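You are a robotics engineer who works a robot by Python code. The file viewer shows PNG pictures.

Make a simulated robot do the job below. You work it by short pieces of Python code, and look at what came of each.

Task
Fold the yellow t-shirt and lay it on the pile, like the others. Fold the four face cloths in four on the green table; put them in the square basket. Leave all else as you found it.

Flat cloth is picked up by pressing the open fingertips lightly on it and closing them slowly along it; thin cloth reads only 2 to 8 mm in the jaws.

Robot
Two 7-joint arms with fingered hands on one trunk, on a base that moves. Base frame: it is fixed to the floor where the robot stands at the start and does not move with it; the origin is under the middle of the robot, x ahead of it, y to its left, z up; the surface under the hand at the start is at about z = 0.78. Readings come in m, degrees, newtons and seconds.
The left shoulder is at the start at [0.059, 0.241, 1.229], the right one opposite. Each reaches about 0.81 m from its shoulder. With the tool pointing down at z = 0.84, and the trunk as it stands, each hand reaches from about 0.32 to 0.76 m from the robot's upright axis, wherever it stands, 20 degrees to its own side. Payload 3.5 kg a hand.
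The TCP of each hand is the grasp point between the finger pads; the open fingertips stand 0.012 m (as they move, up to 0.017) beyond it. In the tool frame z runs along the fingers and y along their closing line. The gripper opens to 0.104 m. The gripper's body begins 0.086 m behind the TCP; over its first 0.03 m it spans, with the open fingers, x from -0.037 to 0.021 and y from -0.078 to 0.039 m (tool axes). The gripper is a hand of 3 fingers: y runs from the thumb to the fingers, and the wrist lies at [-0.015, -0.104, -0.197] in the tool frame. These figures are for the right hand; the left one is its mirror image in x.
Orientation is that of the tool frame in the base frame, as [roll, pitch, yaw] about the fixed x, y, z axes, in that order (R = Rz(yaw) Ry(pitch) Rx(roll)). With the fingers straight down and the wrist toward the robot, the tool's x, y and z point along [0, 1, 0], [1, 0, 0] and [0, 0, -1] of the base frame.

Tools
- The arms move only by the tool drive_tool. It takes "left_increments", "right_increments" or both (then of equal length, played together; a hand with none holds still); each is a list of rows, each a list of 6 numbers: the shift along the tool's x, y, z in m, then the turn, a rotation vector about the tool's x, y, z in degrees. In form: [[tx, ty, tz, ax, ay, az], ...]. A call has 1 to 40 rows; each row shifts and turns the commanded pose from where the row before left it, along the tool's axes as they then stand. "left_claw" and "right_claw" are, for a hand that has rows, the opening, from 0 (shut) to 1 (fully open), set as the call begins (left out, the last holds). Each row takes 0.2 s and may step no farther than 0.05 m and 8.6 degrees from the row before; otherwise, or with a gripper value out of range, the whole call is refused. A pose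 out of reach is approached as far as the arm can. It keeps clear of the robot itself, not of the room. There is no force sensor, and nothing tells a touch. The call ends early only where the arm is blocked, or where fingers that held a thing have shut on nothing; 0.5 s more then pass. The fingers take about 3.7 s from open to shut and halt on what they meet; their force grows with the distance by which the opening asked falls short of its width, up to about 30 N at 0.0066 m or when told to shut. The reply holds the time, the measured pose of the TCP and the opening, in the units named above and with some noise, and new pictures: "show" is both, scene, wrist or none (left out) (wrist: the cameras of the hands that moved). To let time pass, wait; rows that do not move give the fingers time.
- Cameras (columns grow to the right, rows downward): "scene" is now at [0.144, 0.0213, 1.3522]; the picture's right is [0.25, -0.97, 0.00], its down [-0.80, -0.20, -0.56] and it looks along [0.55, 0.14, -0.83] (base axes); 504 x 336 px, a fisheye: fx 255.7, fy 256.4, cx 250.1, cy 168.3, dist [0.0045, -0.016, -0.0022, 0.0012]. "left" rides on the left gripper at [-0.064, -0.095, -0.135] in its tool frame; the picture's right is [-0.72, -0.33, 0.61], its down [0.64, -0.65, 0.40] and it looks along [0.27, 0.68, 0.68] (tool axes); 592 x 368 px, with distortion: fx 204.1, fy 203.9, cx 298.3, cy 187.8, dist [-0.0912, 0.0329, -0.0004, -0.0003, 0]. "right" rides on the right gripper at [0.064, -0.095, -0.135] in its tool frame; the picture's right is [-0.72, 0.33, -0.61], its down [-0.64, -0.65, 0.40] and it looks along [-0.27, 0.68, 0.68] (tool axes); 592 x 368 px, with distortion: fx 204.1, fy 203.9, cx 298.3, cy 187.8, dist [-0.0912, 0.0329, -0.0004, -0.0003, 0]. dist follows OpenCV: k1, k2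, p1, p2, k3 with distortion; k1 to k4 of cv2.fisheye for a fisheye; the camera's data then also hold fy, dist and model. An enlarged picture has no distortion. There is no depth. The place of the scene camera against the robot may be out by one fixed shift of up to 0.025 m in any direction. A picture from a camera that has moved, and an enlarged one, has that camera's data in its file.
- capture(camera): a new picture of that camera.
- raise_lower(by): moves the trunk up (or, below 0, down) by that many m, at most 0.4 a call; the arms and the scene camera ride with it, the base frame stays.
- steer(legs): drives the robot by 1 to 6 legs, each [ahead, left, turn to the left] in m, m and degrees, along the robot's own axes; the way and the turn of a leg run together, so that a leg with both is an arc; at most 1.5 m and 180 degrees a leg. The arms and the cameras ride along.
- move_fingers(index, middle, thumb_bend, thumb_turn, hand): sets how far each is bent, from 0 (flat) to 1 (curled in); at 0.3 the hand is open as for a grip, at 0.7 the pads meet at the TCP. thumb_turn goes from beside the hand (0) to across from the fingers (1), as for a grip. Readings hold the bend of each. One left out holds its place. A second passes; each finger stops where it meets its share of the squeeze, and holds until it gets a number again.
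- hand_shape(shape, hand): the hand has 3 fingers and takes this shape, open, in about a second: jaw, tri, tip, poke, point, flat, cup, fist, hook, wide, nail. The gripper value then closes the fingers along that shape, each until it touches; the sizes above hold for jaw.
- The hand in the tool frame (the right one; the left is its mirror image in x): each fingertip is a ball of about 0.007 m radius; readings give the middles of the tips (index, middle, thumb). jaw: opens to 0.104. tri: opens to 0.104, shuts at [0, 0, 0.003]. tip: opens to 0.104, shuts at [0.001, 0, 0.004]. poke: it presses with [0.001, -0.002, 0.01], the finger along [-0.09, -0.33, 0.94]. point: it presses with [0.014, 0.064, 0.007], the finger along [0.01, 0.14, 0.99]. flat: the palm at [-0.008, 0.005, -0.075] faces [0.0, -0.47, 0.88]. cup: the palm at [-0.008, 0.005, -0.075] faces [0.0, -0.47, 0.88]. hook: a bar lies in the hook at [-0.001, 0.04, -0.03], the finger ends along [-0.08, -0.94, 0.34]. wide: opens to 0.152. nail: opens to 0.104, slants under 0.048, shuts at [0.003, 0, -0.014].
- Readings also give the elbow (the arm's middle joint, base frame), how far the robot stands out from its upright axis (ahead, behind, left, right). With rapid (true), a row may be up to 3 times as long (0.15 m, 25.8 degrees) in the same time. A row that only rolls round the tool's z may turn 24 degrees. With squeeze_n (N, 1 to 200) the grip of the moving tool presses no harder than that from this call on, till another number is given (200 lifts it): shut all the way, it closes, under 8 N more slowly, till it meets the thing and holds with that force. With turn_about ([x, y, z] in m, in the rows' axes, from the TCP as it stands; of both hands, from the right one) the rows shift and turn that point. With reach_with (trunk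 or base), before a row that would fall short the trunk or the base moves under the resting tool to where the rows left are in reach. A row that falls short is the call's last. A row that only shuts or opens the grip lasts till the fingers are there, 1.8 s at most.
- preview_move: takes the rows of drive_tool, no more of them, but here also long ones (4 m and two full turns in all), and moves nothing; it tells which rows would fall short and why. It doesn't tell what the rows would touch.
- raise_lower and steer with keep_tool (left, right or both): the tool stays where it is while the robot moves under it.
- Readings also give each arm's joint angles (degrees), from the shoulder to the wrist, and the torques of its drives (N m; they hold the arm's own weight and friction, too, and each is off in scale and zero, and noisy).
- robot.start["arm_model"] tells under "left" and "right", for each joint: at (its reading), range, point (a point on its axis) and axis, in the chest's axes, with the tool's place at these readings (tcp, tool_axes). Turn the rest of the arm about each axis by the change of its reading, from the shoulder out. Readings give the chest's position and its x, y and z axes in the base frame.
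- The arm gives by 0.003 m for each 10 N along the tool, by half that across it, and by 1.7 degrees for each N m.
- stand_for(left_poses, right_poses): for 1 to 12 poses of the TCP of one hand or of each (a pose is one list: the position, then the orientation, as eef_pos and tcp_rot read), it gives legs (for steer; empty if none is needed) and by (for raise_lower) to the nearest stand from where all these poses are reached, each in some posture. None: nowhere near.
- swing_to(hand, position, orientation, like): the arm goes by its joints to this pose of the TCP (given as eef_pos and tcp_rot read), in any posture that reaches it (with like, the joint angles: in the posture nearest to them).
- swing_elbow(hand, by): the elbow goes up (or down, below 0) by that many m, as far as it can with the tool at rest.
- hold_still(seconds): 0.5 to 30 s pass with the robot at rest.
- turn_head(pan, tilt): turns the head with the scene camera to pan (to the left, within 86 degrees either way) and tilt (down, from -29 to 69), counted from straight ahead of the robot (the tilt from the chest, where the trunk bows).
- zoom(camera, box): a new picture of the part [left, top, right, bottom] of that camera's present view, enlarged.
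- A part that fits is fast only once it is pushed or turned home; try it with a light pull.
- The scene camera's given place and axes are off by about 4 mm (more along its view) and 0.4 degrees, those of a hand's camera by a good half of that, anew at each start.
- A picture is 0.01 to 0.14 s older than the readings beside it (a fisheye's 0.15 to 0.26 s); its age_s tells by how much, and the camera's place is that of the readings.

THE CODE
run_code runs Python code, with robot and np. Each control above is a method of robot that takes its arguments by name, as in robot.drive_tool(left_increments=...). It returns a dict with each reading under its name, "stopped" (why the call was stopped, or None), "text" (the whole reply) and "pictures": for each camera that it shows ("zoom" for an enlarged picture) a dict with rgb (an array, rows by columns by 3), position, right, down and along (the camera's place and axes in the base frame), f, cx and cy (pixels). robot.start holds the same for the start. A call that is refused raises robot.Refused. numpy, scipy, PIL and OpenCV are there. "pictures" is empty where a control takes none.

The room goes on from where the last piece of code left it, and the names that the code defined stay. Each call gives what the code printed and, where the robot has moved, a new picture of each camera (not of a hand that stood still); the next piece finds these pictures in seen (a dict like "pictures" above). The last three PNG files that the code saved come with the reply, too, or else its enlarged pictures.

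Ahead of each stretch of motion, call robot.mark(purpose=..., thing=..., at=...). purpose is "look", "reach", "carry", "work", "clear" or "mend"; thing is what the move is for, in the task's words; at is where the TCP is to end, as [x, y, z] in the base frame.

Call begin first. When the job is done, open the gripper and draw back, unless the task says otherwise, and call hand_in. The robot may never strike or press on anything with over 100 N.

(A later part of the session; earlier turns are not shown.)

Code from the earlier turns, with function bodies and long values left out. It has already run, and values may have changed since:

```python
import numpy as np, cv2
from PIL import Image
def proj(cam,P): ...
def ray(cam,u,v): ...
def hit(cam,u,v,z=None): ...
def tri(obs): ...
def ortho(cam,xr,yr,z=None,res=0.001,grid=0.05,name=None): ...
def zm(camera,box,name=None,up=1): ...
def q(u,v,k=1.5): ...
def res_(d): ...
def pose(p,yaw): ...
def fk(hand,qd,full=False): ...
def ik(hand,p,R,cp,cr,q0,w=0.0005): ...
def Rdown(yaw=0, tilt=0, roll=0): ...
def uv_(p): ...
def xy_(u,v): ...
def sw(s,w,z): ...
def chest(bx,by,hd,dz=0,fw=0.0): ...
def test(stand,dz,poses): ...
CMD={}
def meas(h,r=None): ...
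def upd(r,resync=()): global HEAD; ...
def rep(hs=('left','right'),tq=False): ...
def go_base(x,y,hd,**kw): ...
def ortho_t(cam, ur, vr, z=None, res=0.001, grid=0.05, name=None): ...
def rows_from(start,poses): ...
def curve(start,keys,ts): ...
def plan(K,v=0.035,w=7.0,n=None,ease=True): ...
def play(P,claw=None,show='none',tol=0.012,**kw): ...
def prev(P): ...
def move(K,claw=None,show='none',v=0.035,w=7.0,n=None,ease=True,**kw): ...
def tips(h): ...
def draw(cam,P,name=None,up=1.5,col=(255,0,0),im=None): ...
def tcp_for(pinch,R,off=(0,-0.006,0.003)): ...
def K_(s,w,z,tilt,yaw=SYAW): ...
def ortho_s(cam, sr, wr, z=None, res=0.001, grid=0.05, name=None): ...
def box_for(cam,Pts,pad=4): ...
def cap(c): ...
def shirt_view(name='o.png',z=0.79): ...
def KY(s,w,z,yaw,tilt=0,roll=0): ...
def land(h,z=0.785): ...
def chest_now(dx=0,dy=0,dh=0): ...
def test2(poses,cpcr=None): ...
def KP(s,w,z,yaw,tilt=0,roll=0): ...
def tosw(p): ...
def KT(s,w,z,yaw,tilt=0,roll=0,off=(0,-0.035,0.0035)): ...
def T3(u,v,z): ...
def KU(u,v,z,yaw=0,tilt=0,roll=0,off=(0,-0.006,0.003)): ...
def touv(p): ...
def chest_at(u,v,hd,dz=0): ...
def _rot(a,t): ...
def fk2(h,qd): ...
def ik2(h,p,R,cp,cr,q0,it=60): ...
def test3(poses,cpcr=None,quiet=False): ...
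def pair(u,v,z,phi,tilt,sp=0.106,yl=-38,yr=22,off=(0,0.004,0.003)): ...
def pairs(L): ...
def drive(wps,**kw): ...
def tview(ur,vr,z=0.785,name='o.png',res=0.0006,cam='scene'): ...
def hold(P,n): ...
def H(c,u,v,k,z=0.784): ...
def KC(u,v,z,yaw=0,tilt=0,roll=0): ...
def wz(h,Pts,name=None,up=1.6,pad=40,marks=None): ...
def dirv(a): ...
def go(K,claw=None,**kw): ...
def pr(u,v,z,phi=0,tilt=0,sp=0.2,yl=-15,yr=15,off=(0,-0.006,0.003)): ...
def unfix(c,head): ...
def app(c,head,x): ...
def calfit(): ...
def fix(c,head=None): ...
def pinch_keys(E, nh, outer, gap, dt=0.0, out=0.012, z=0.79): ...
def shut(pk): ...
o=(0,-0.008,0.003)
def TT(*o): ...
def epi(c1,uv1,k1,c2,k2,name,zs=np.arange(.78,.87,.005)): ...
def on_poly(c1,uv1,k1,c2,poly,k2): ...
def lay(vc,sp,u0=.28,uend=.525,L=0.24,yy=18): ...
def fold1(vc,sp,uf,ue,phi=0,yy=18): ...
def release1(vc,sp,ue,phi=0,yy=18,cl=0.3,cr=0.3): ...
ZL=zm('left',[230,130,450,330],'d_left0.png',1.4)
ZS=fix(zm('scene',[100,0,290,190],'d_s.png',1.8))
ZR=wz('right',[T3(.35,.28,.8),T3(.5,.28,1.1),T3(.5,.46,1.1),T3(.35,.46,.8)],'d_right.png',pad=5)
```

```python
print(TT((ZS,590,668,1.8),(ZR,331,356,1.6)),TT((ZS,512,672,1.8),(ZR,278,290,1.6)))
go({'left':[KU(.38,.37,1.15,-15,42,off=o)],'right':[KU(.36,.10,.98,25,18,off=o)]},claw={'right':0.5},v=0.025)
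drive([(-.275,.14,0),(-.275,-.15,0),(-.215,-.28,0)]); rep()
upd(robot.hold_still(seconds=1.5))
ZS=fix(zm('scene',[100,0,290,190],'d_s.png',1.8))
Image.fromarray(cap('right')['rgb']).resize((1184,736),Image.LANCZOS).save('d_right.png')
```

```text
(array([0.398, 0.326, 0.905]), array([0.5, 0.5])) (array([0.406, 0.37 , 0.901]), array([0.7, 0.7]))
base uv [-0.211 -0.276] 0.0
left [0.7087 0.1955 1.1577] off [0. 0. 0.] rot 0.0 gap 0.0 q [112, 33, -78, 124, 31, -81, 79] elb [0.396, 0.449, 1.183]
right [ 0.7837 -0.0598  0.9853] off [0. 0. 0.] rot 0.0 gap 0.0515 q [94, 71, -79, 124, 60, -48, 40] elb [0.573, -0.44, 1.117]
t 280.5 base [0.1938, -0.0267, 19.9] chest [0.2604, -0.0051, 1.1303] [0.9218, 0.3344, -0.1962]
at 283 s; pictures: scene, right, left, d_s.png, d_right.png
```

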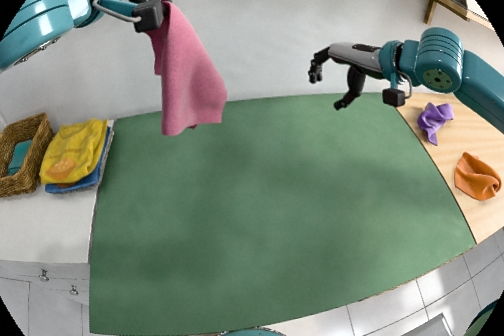

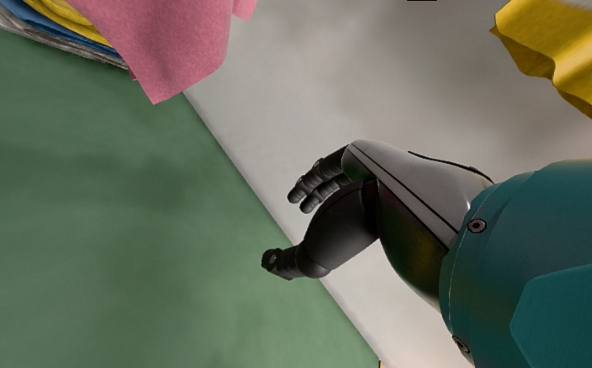

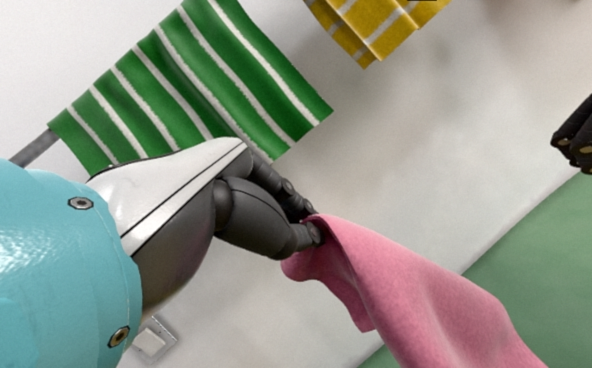

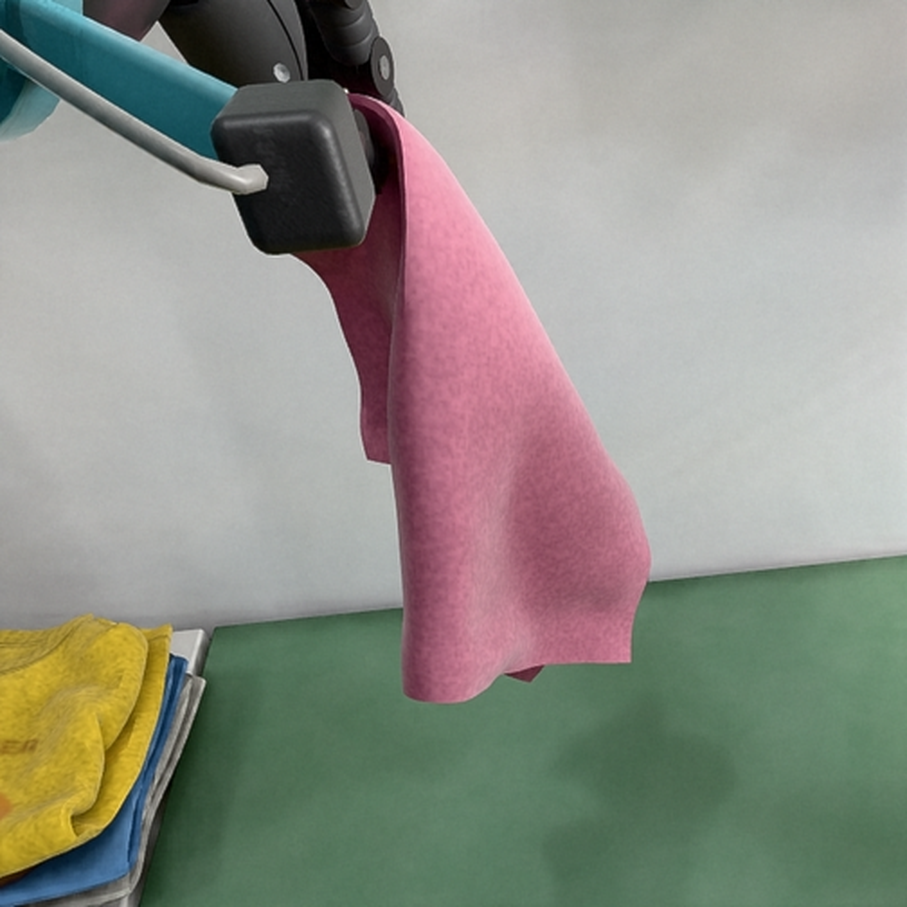

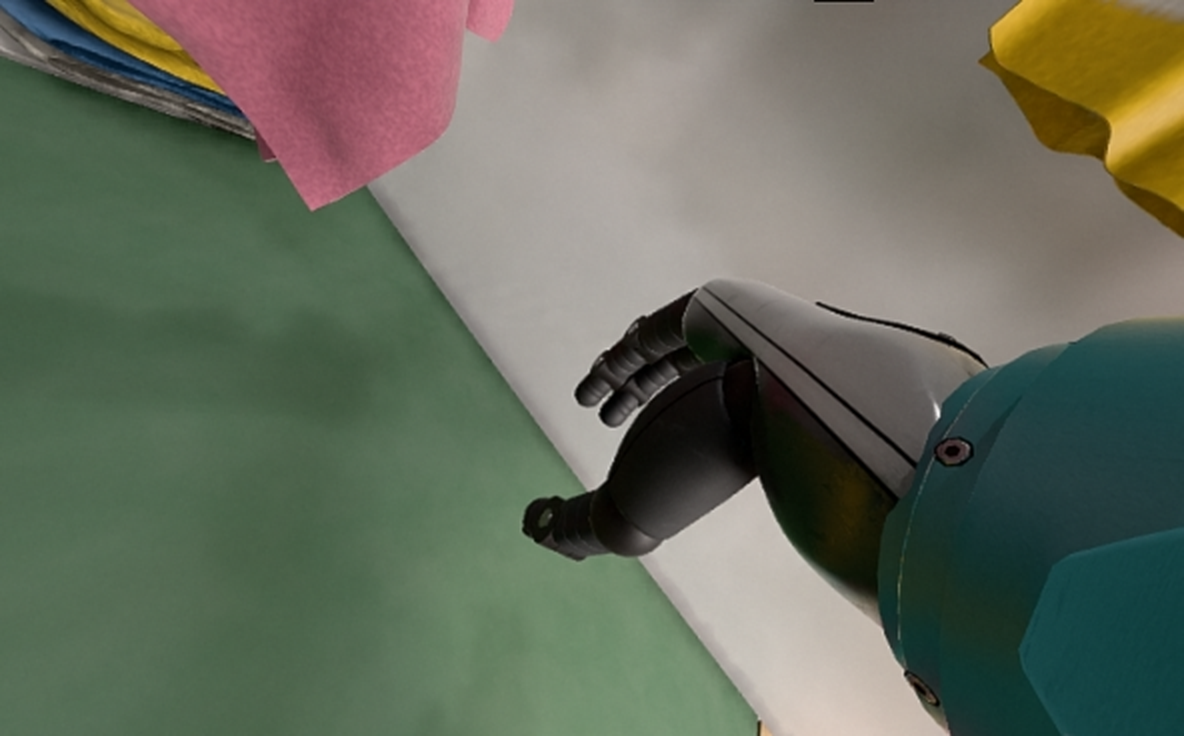

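```python
RC=cap('right')
print('corner',TT((ZS,631,663,1.8),(RC,312,210,2)))
print('up',on_poly(ZS,(638,605),1.8,RC,[(312,210),(380,175),(445,132),(462,70)],2),on_poly(ZS,(651,560),1.8,RC,[(312,210),(380,175),(445,132),(462,70)],2))
print('low',on_poly(ZS,(585,663),1.8,RC,[(312,210),(275,155),(235,100),(150,20)],2),on_poly(ZS,(545,665),1.8,RC,[(312,210),(275,155),(235,100),(150,20)],2))
print('other',TT((ZS,530,682,1.8),(RC,265,161,2)))
```

```text
corner (array([ 0.334, -0.307,  0.933]), array([2.2, 2.2]))
up (array([ 0.345, -0.314,  0.958]), 0.2) (array([ 0.351, -0.323,  0.979]), 0.2)
low (array([ 0.353, -0.283,  0.917]), 0.0) (array([ 0.341, -0.263,  0.929]), 0.0)
other (array([ 0.335, -0.254,  0.925]), array([0.6, 0.6]))
at 286 s; pictures: none, as the robot has not moved
```

```python
robot.mark(purpose='mend',thing='pink face cloth',at=T3(.341,-.291,.944).tolist())
go({'right':[KC(.335,-.43,.97,10,8,40),KC(.336,-.35,.958,-3,0,72)]},claw={'right':0.42},w=8); rep(('right',))
ZS=fix(zm('scene',[160,50,300,190],'d_s.png',1.8))
ZR=wz('right',[T3(.334,-.307,.933),T3(.351,-.323,.979),T3(.34,-.26,.92)],'d_right.png',pad=45,up=1.6,marks=[T3(.334,-.307,.933)])
```

```text
right [0.7332 0.0911 0.9586] off [0.1 0.8 0.6] rot 0.1 gap 0.0441 q [61, 54, -64, 114, 46, -17, 99] elb [0.589, -0.385, 1.006]
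t 289.1 base [0.1942, -0.0271, 19.9] chest [0.2606, -0.0053, 1.1303] [0.9218, 0.3344, -0.1961]
at 289 s; pictures: scene, right, d_s.png, d_right.png
```

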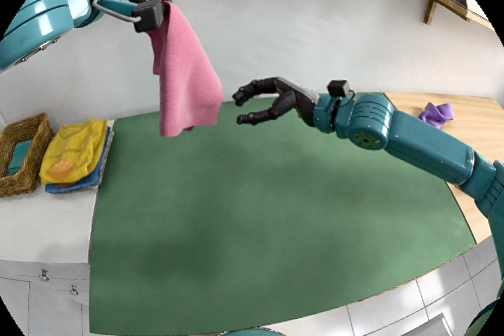

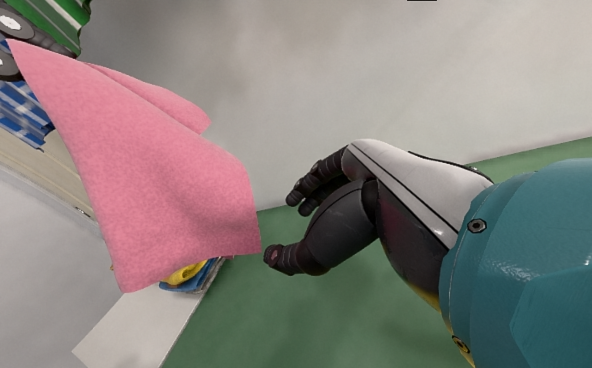

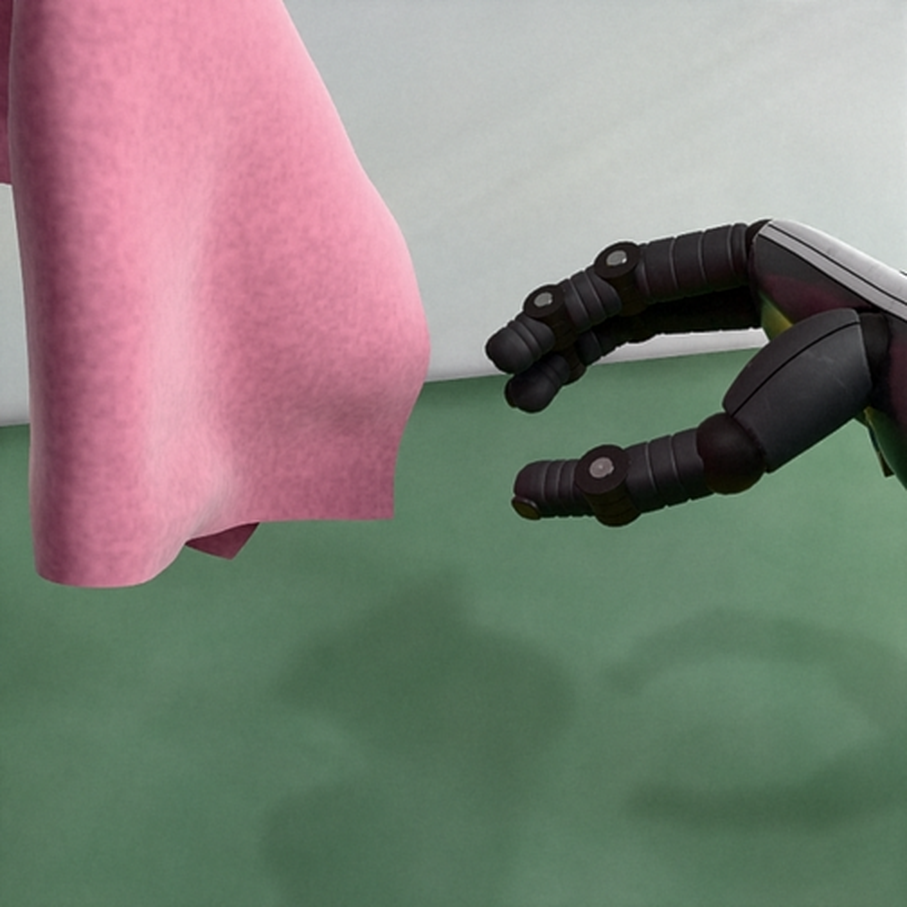

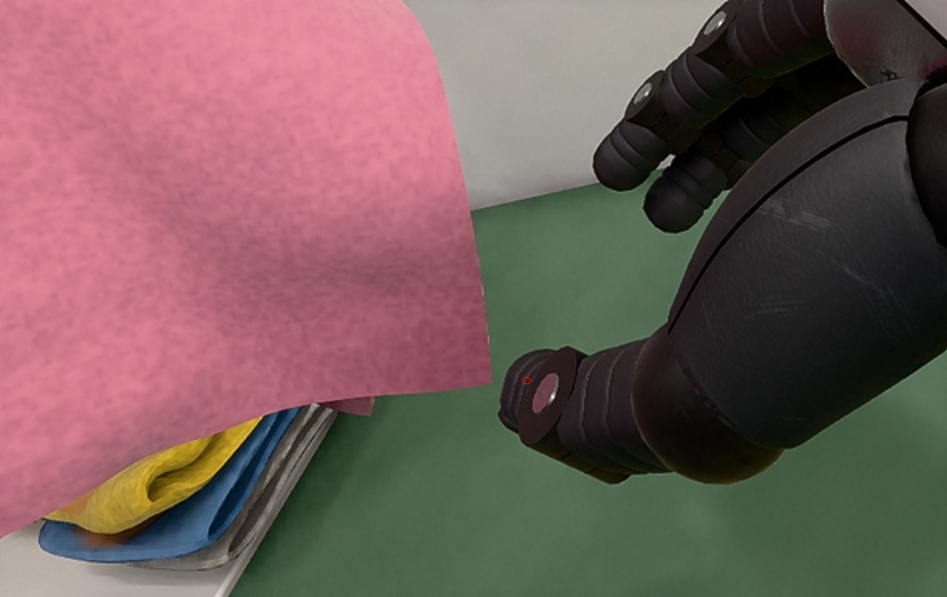

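```python
print(TT((ZS,392,519,1.8),(ZR,491,383,1.6)))
def pinkmask(im):
    im=im.astype(int); return (im[...,0]>im[...,1]+35)&(im[...,0]>100)&(im[...,2]>im[...,1]+5)
upd(robot.hold_still(seconds=2.0))
for i in range(5):
    r=robot.capture(camera='right'); m=pinkmask(r['pictures']['right']['rgb']); m[:200]=0; m[:,268:]=0; m[275:]=0
    ys,xs=np.nonzero(m); k=np.argmax(xs+ys); print(r.get('t'),xs[k],ys[k])
```

```text
(array([ 0.33 , -0.299,  0.935]), array([1.9, 1.9]))
None 258 252
None 258 251
None 258 251
None 258 252
None 258 252
at 291 s; pictures: scene
```

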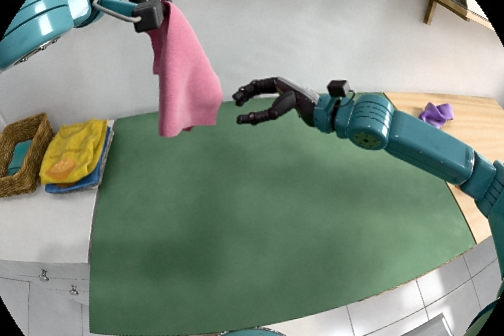

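```python
go({'right':[KU(.335,-.279,.946,-3,0,72,off=(0,-.002,.003))]},v=0.02)
go({'right':[CMD['right']]},n=2,ease=False,claw={'right':0}); rep(('right',),tq=True)
ZR=zm('right',[170,150,340,310],'d_right.png',1.4); ZS=fix(zm('scene',[140,50,280,190],'d_s.png',1.5))
```

```text
right [0.7107 0.1554 0.9467] off [-0.   0.9 -0.2] rot 0.1 gap 0.0 q [55, 40, -58, 112, 34, -27, 103] elb [0.591, -0.326, 0.957]
   tq [10.98, 2.03, 4.49, 4.09, -0.27, 0.87, 0.18] tips [[0.0067, 0.006, 0.0052], [-0.0102, -0.0022, 0.0017], [-0.001, -0.0023, 0.0034]] bend [0.68, 0.73, 0.7, 1.0]
t 295.0 base [0.1942, -0.0271, 19.9] chest [0.2606, -0.0053, 1.1303] [0.9218, 0.3344, -0.1961]
at 296 s; pictures: scene, right, d_right.png, d_s.png
```

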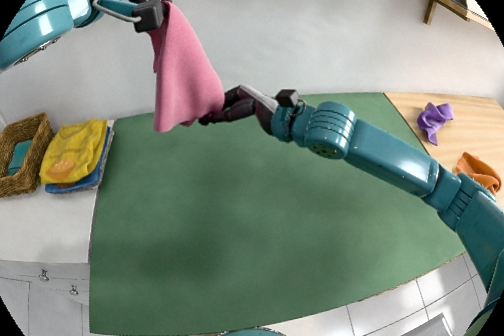

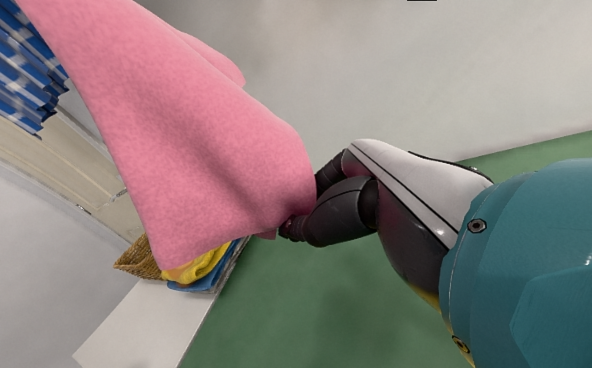

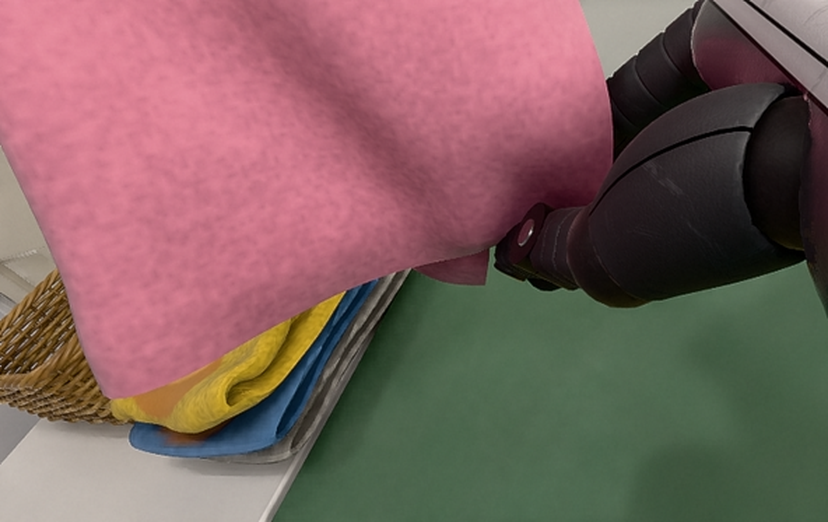

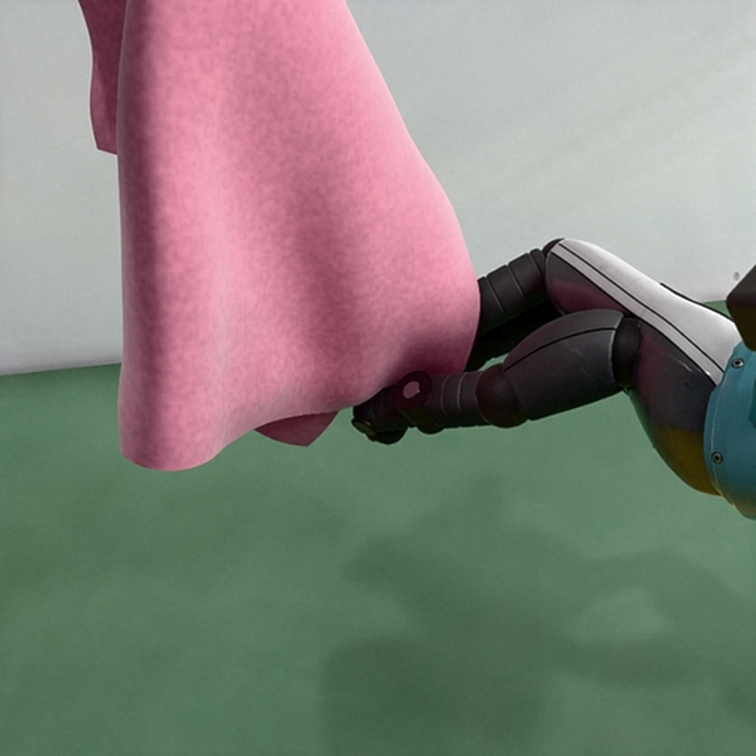

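```python
go({'right':[KU(.34,-.32,1.02,5,20,40),KU(.35,-.345,1.13,15,46,0)],'left':[KU(.34,-.20,1.11,-20,36,off=o),KU(.335,-.17,1.03,-25,28,off=o)]},v=0.025,w=7); rep()
ZS=fix(zm('scene',[90,0,290,200],'d_s.png',1.6))
```

```text
left [0.6765 0.2592 1.0369] off [0.  0.5 0.5] rot 0.2 gap 0.0 q [102, 52, -83, 128, 39, -59, 66] elb [0.317, 0.506, 1.131]
right [0.7456 0.102  1.1363] off [-0.6  1.1 -0.1] rot 0.4 gap 0.0 q [98, 37, -70, 130, 19, -81, 73] elb [0.657, -0.288, 1.118]
t 299.2 base [0.1942, -0.0271, 19.9] chest [0.2609, -0.0052, 1.1296] [0.9216, 0.3344, -0.1969]
at 299 s; pictures: scene, right, left, d_s.png
```

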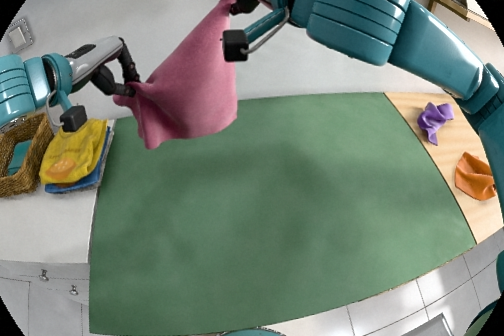

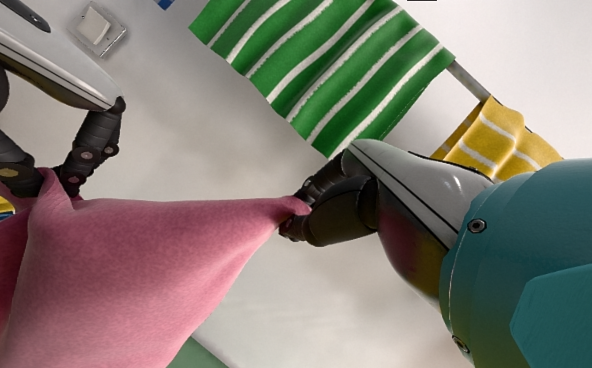

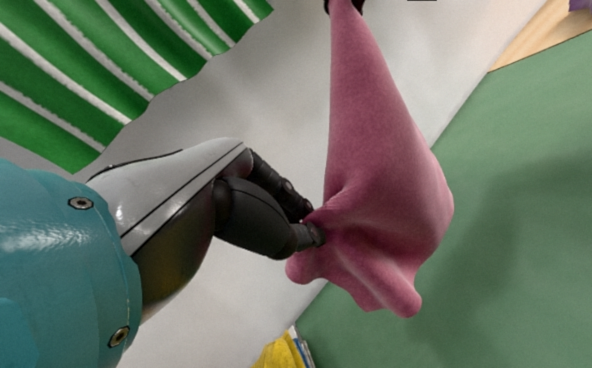

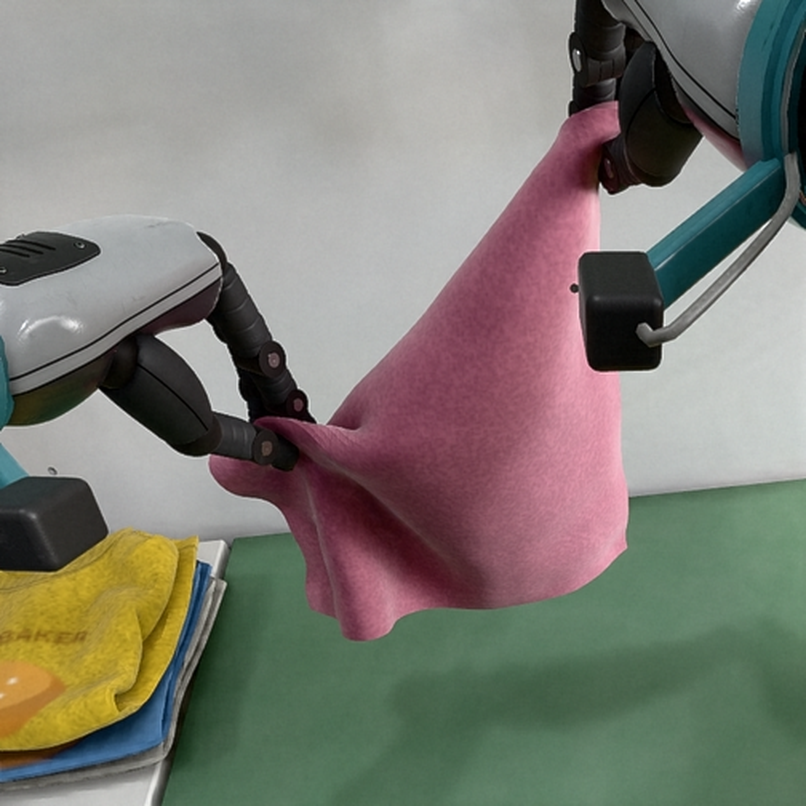

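```python
go({'left':[KU(.33,-.15,1.035,-25,28,off=o),KU(.30,-.10,1.02,-30,24,off=o),KU(.28,-.08,.97,-35,18,-15,off=o)],'right':[KU(.35,-.345,1.135,15,46),KU(.35,-.345,1.145,15,47),KU(.35,-.345,1.155,15,48)]},v=0.02,wait=4,claw={'left':0.55}); rep()
upd(robot.hold_still(seconds=3))
ZS=fix(zm('scene',[140,0,330,190],'d_s.png',1.8))
LC=cap('left'); Image.fromarray(LC['rgb']).resize((1184,736),Image.LANCZOS).save('d_left.png')
```

```text
left [0.5947 0.3257 0.9763] off [-0.6  1.   1.2] rot 0.2 gap 0.0568 q [97, 76, -86, 125, 83, -34, 25] elb [0.197, 0.53, 1.12]
right [0.7457 0.102  1.1616] off [-0.3  1.2  0.1] rot 0.3 gap 0.0 q [99, 37, -68, 129, 20, -81, 72] elb [0.658, -0.286, 1.128]
t 305.6 base [0.1942, -0.0271, 19.9] chest [0.2608, -0.0053, 1.1296] [0.9217, 0.3344, -0.1967]
at 309 s; pictures: scene, right, left, d_s.png, d_left.png
```

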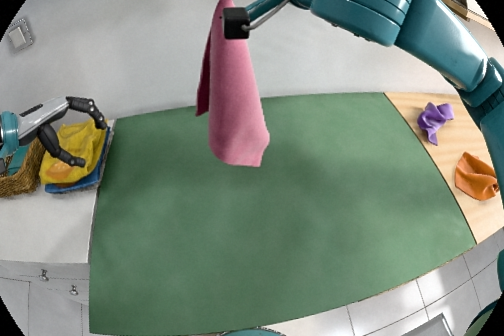

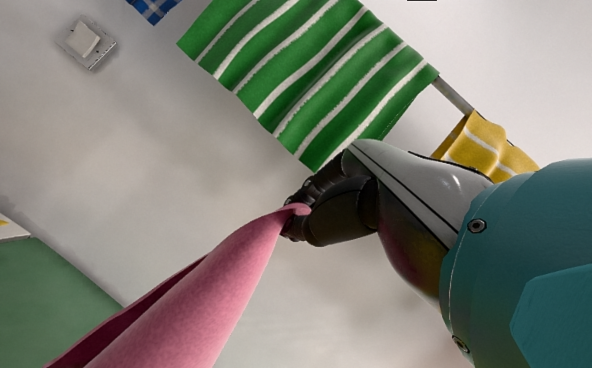

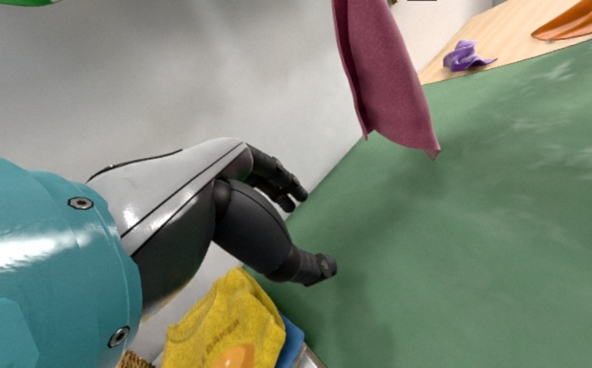

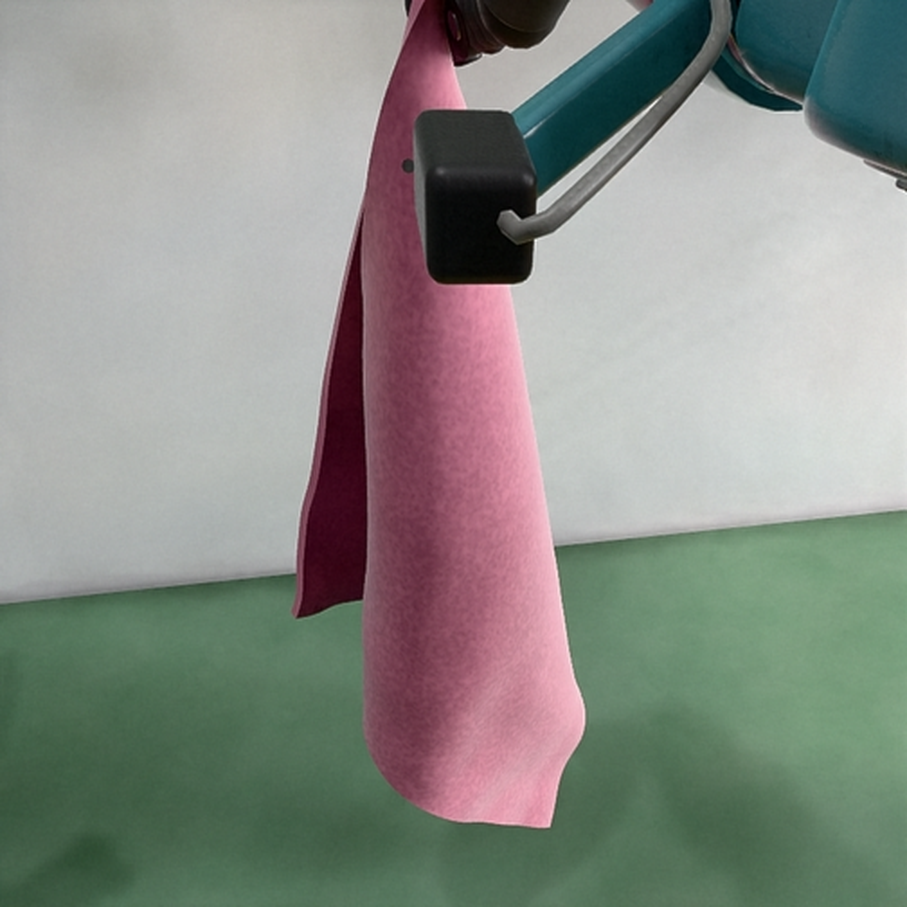

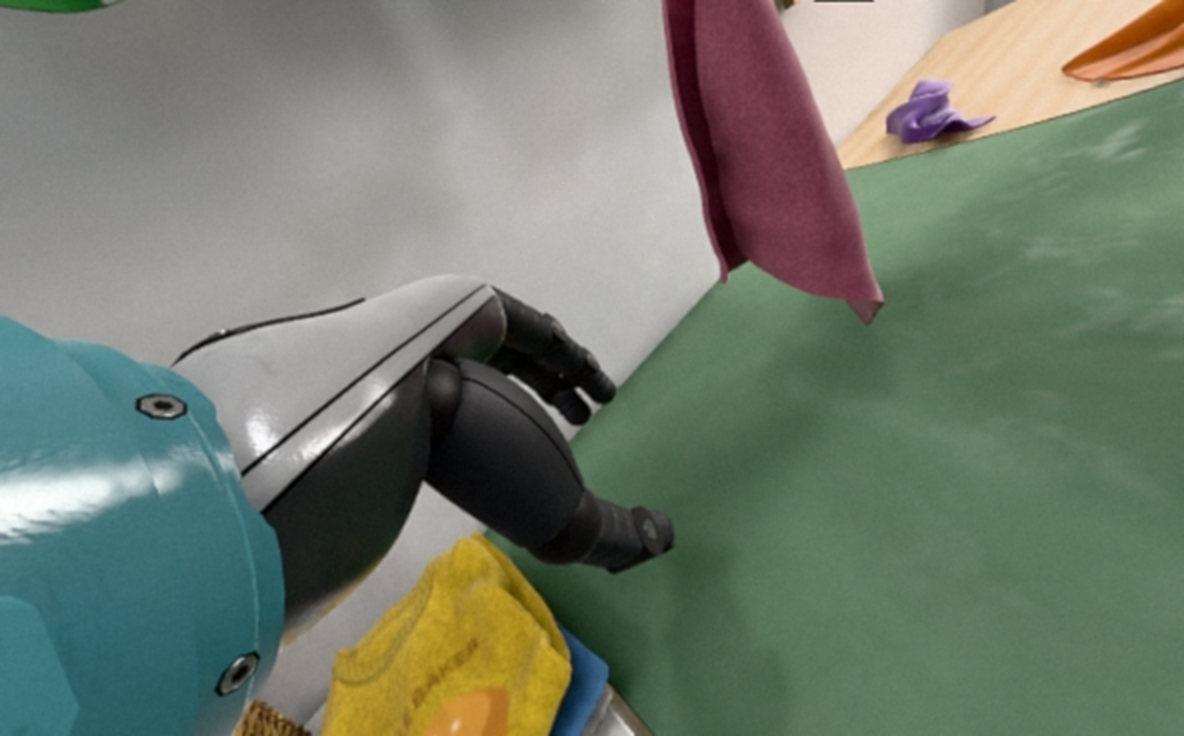

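```python
ZS=fix(zm('scene',[170,50,290,170],'d_s.png',1.8)); ZL=zm('left',[325,50,455,170],'d_left.png',1.6)
```

```text
at 313 s; pictures: d_s.png, d_left.png
```

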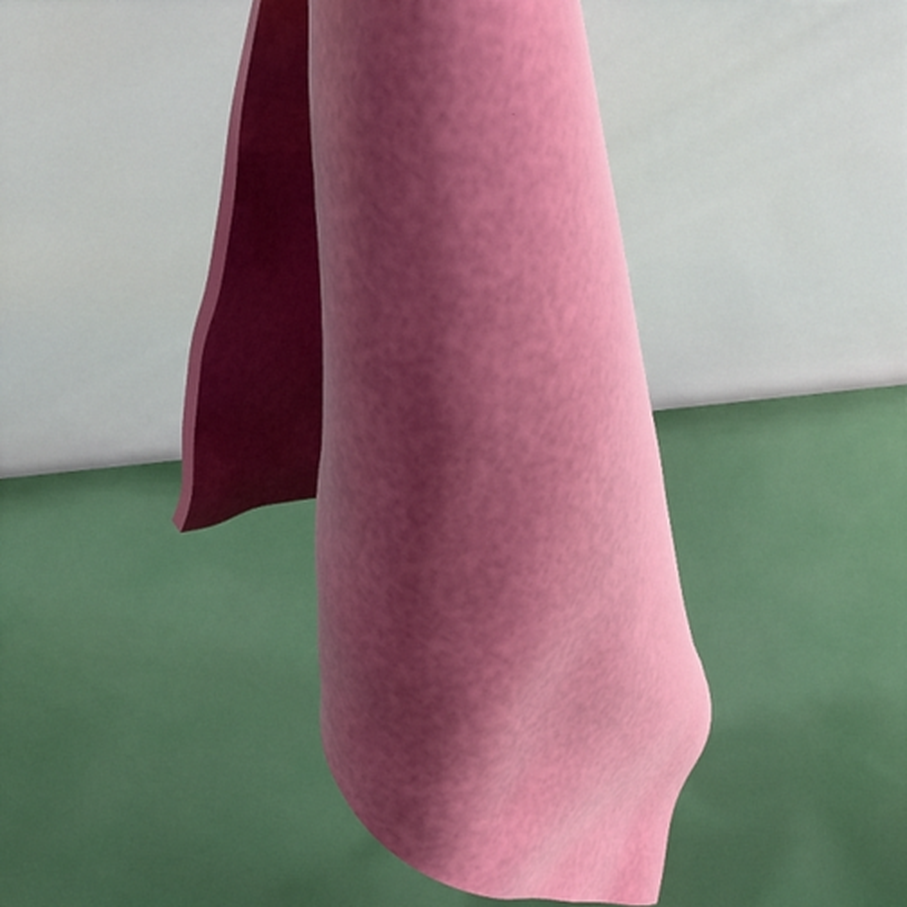

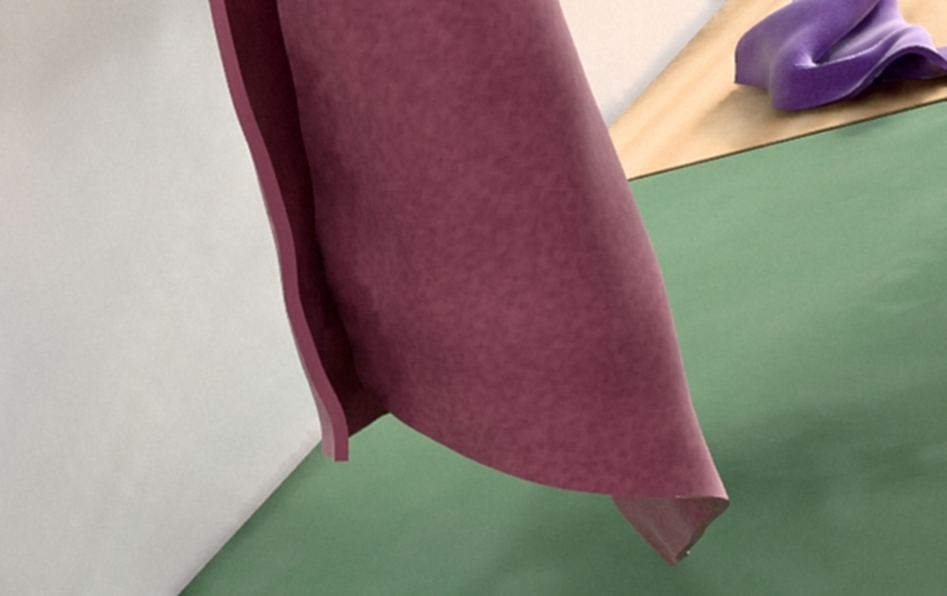

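```python
S_,e=TT((ZS,178,526,1.8),(ZL,340,460,1.6)); print(S_,e)
print('up',on_poly(ZS,(197,340),1.8,ZL,[(340,460),(290,290),(270,190),(235,80),(215,0)],1.6))
print('low',on_poly(ZS,(250,510),1.8,ZL,[(345,455),(350,437),(388,413)],1.6),on_poly(ZS,(310,498),1.8,ZL,[(345,455),(350,437),(388,413)],1.6))
print('roll',on_poly(ZS,(320,600),1.8,ZL,[(388,413),(360,370),(320,250),(300,100)],1.6),TT((ZS,660,904,1.8),(ZL,675,563,1.6)))
print(touv(ZL['position']))
```

```text
[ 0.341 -0.252  0.951] [1.9 1.9]
up (array([ 0.346, -0.266,  1.003]), 0.1)
low (array([ 0.349, -0.27 ,  0.948]), 1.5) (array([ 0.361, -0.285,  0.939]), 2.0)
roll (array([ 0.336, -0.284,  0.94 ]), 8.8) (array([ 0.307, -0.375,  0.813]), array([0.9, 0.9]))
[[ 0.158 -0.036  1.088]]
at 313 s; pictures: none, as the robot has not moved
```

```python
robot.mark(purpose='mend',thing='pink face cloth',at=T3(.352,-.27,.962).tolist())
go({'left':[KC(.295,-.15,.98,0,8,-48),KC(.325,-.218,.977,28,0,-72)]},claw={'left':0.34},w=8); rep(('left',))
ZS=fix(zm('scene',[150,50,270,170],'d_s.png',1.8))
ZL=wz('left',[T3(*S_),T3(.346,-.266,1.003),T3(.361,-.285,.939)],'d_left.png',pad=45,up=1.6,marks=[T3(*S_)])
```

```text
left [0.6778 0.2118 0.9774] off [0.  1.2 0.4] rot 0.1 gap 0.0344 q [62, 48, -70, 132, -3, -58, 149] elb [0.294, 0.483, 0.995]
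t 315.8 base [0.1942, -0.0271, 19.9] chest [0.2608, -0.0052, 1.1298] [0.9217, 0.3344, -0.1966]
at 316 s; pictures: scene, left, d_s.png, d_left.png
```

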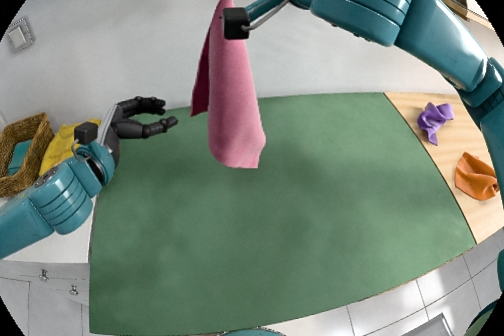

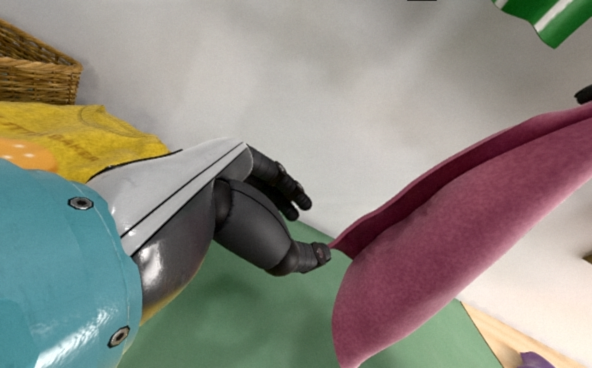

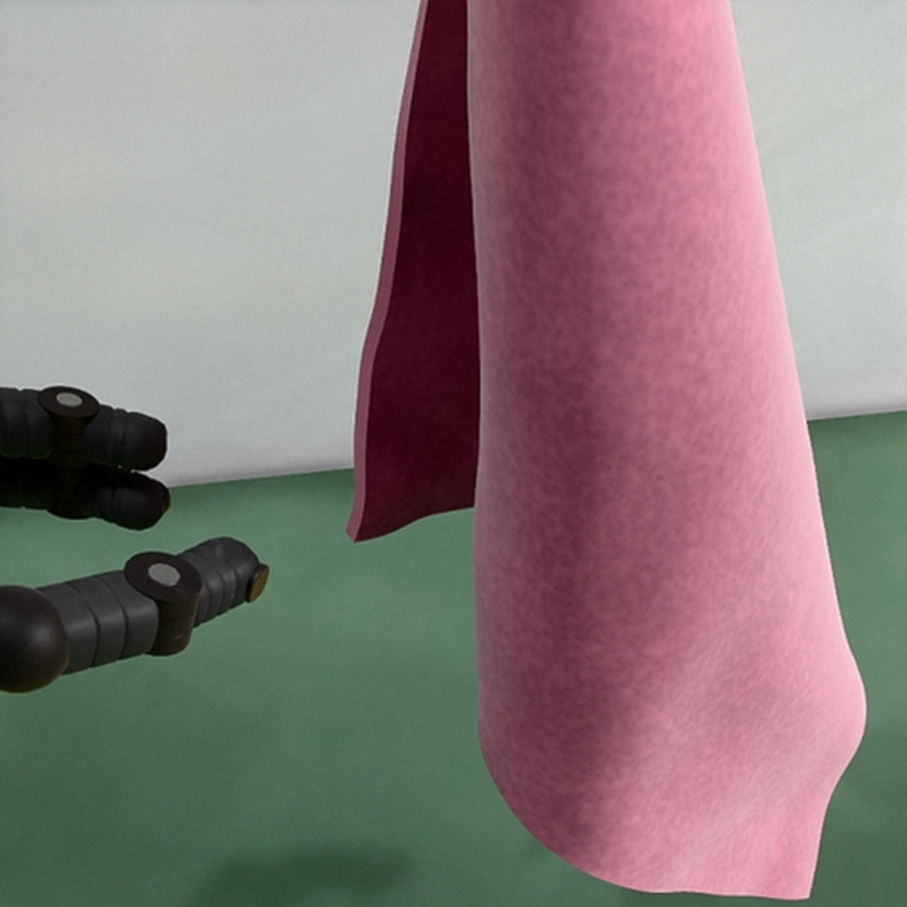

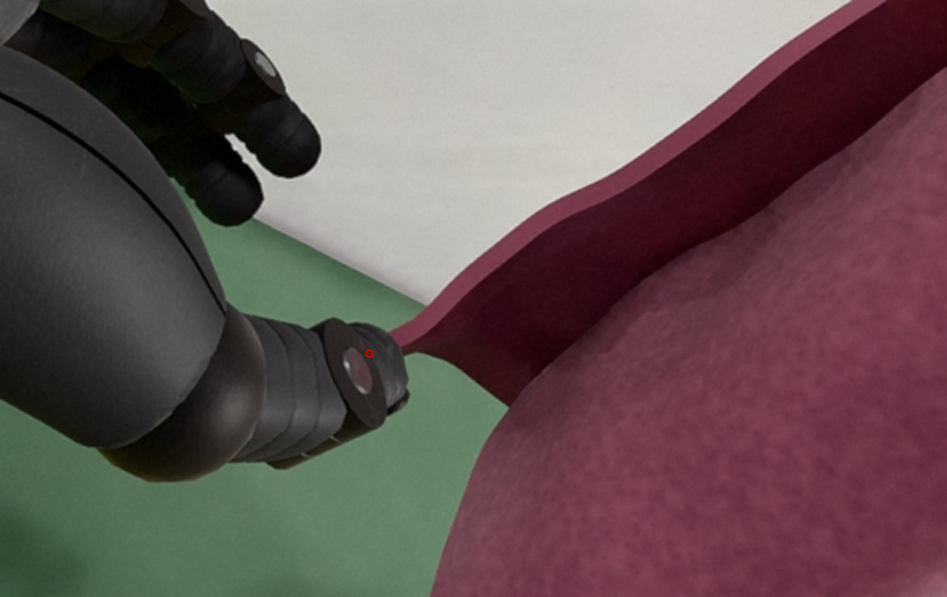

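```python
print(on_poly(ZS,(350,535),1.8,ZL,[(350,365),(395,338),(425,320)],1.6), on_poly(ZS,(362,440),1.8,ZL,[(395,338),(470,275),(550,210),(620,178)],1.6))
go({'left':[KU(.354,-.272,.963,28,0,-72,off=(0,-.002,.003))]},v=0.018)
ZL0=zm('left',[260,160,410,300],'d_left0.png',1.4)
go({'left':[CMD['left']]},n=2,ease=False,claw={'left':0}); rep(('left',),tq=True)
ZL=zm('left',[260,160,410,300],'d_left.png',1.4); ZS=fix(zm('scene',[150,50,270,170],'d_s.png',1.5))
```

```text
(array([ 0.343, -0.254,  0.95 ]), 0.0) (array([ 0.349, -0.262,  0.976]), 0.0)
left [0.7221 0.1739 0.9642] off [-0.6  0.8  0.3] rot 0.3 gap 0.0 q [64, 36, -72, 122, -5, -59, 148] elb [0.342, 0.447, 0.976]
   tq [11.59, 1.14, 5.72, 3.21, -0.77, 0.4, 0.06] tips [[-0.0066, 0.002, 0.0038], [0.01, 0.0021, 0.004], [0.0004, -0.0081, 0.0039]] bend [0.7, 0.71, 0.7, 1.0]
t 320.0 base [0.1942, -0.0271, 19.9] chest [0.2606, -0.0053, 1.1301] [0.9217, 0.3344, -0.1963]
at 321 s; pictures: scene, left, d_left0.png, d_left.png, d_s.png
```

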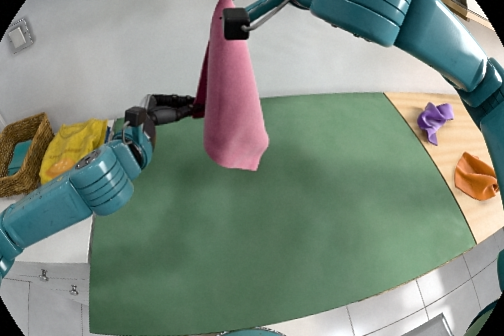

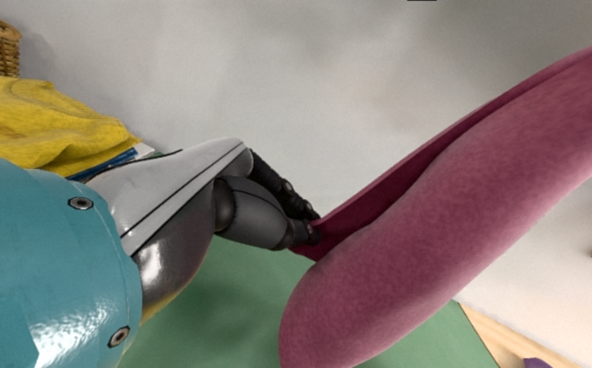

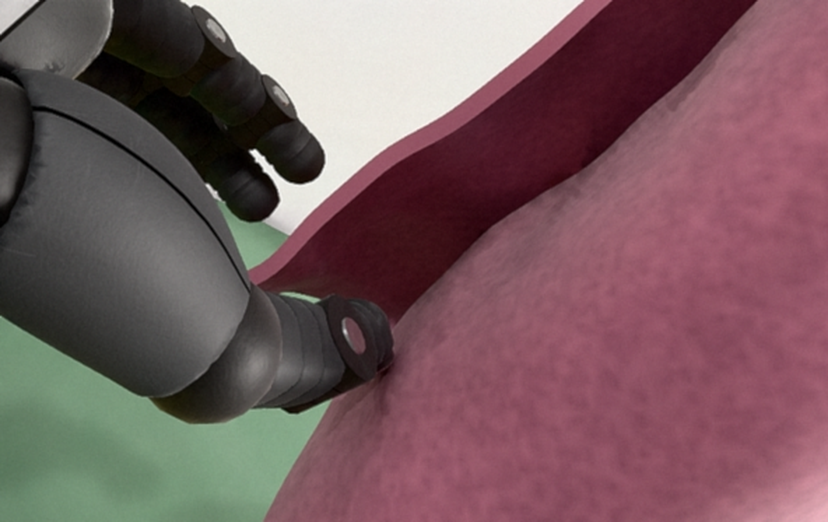

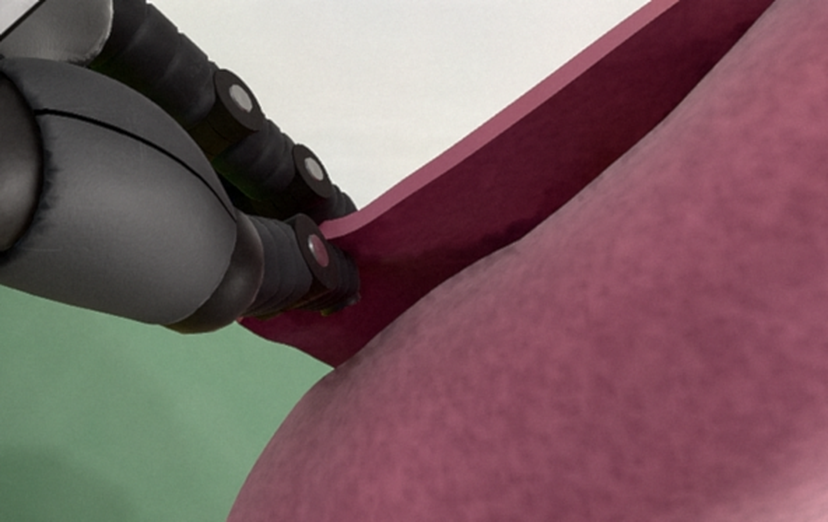

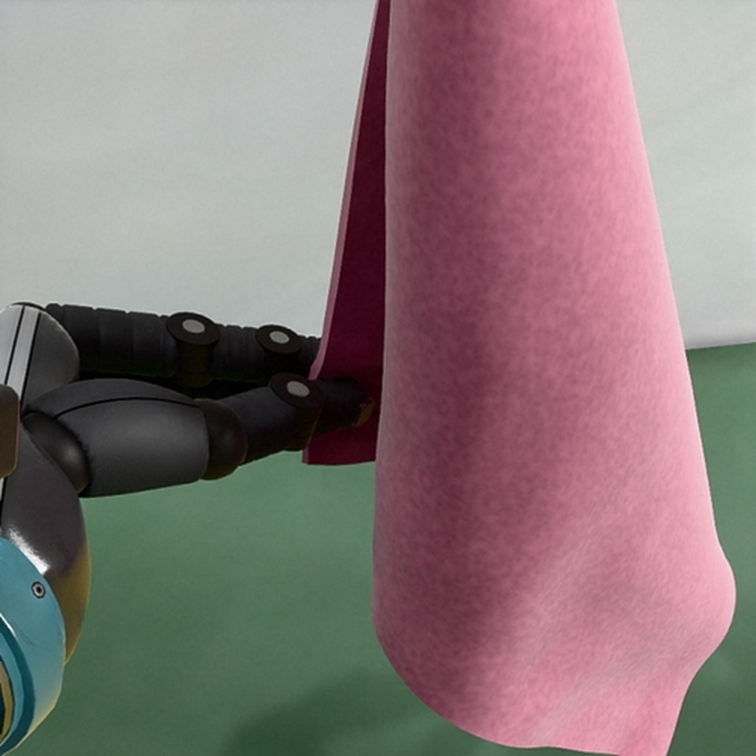

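```python
Kp=pairs([pr(.305,-.28,1.08,0,36,.205,-18,18)])
K={'left':[KU(.33,-.205,1.02,5,20,-38),Kp['left'][0]],'right':[KU(.33,-.36,1.13,17,42),Kp['right'][0]]}
go(K,v=0.025,w=7); rep()
upd(robot.hold_still(seconds=1.0))
ZS=fix(zm('scene',[90,0,310,220],'d_s.png',1.8))
ZR=zm('right',[190,150,350,290],'d_right.png',1.4); ZL=zm('left',[420,0,540,120],'d_left.png',1.4)
```

```text
left [0.6482 0.2428 1.0864] off [-0.1  0.8  0.4] rot 0.3 gap 0.0 q [107, 50, -81, 139, 32, -74, 79] elb [0.326, 0.501, 1.152]
right [0.7169 0.0528 1.0859] off [-0.5  1.7 -0.1] rot 0.4 gap 0.0 q [94, 48, -68, 139, 30, -80, 71] elb [0.64, -0.341, 1.11]
t 325.0 base [0.1942, -0.0271, 19.9] chest [0.2605, -0.0053, 1.1306] [0.9218, 0.3345, -0.1958]
at 327 s; pictures: scene, right, left, d_s.png, d_right.png, d_left.png
```

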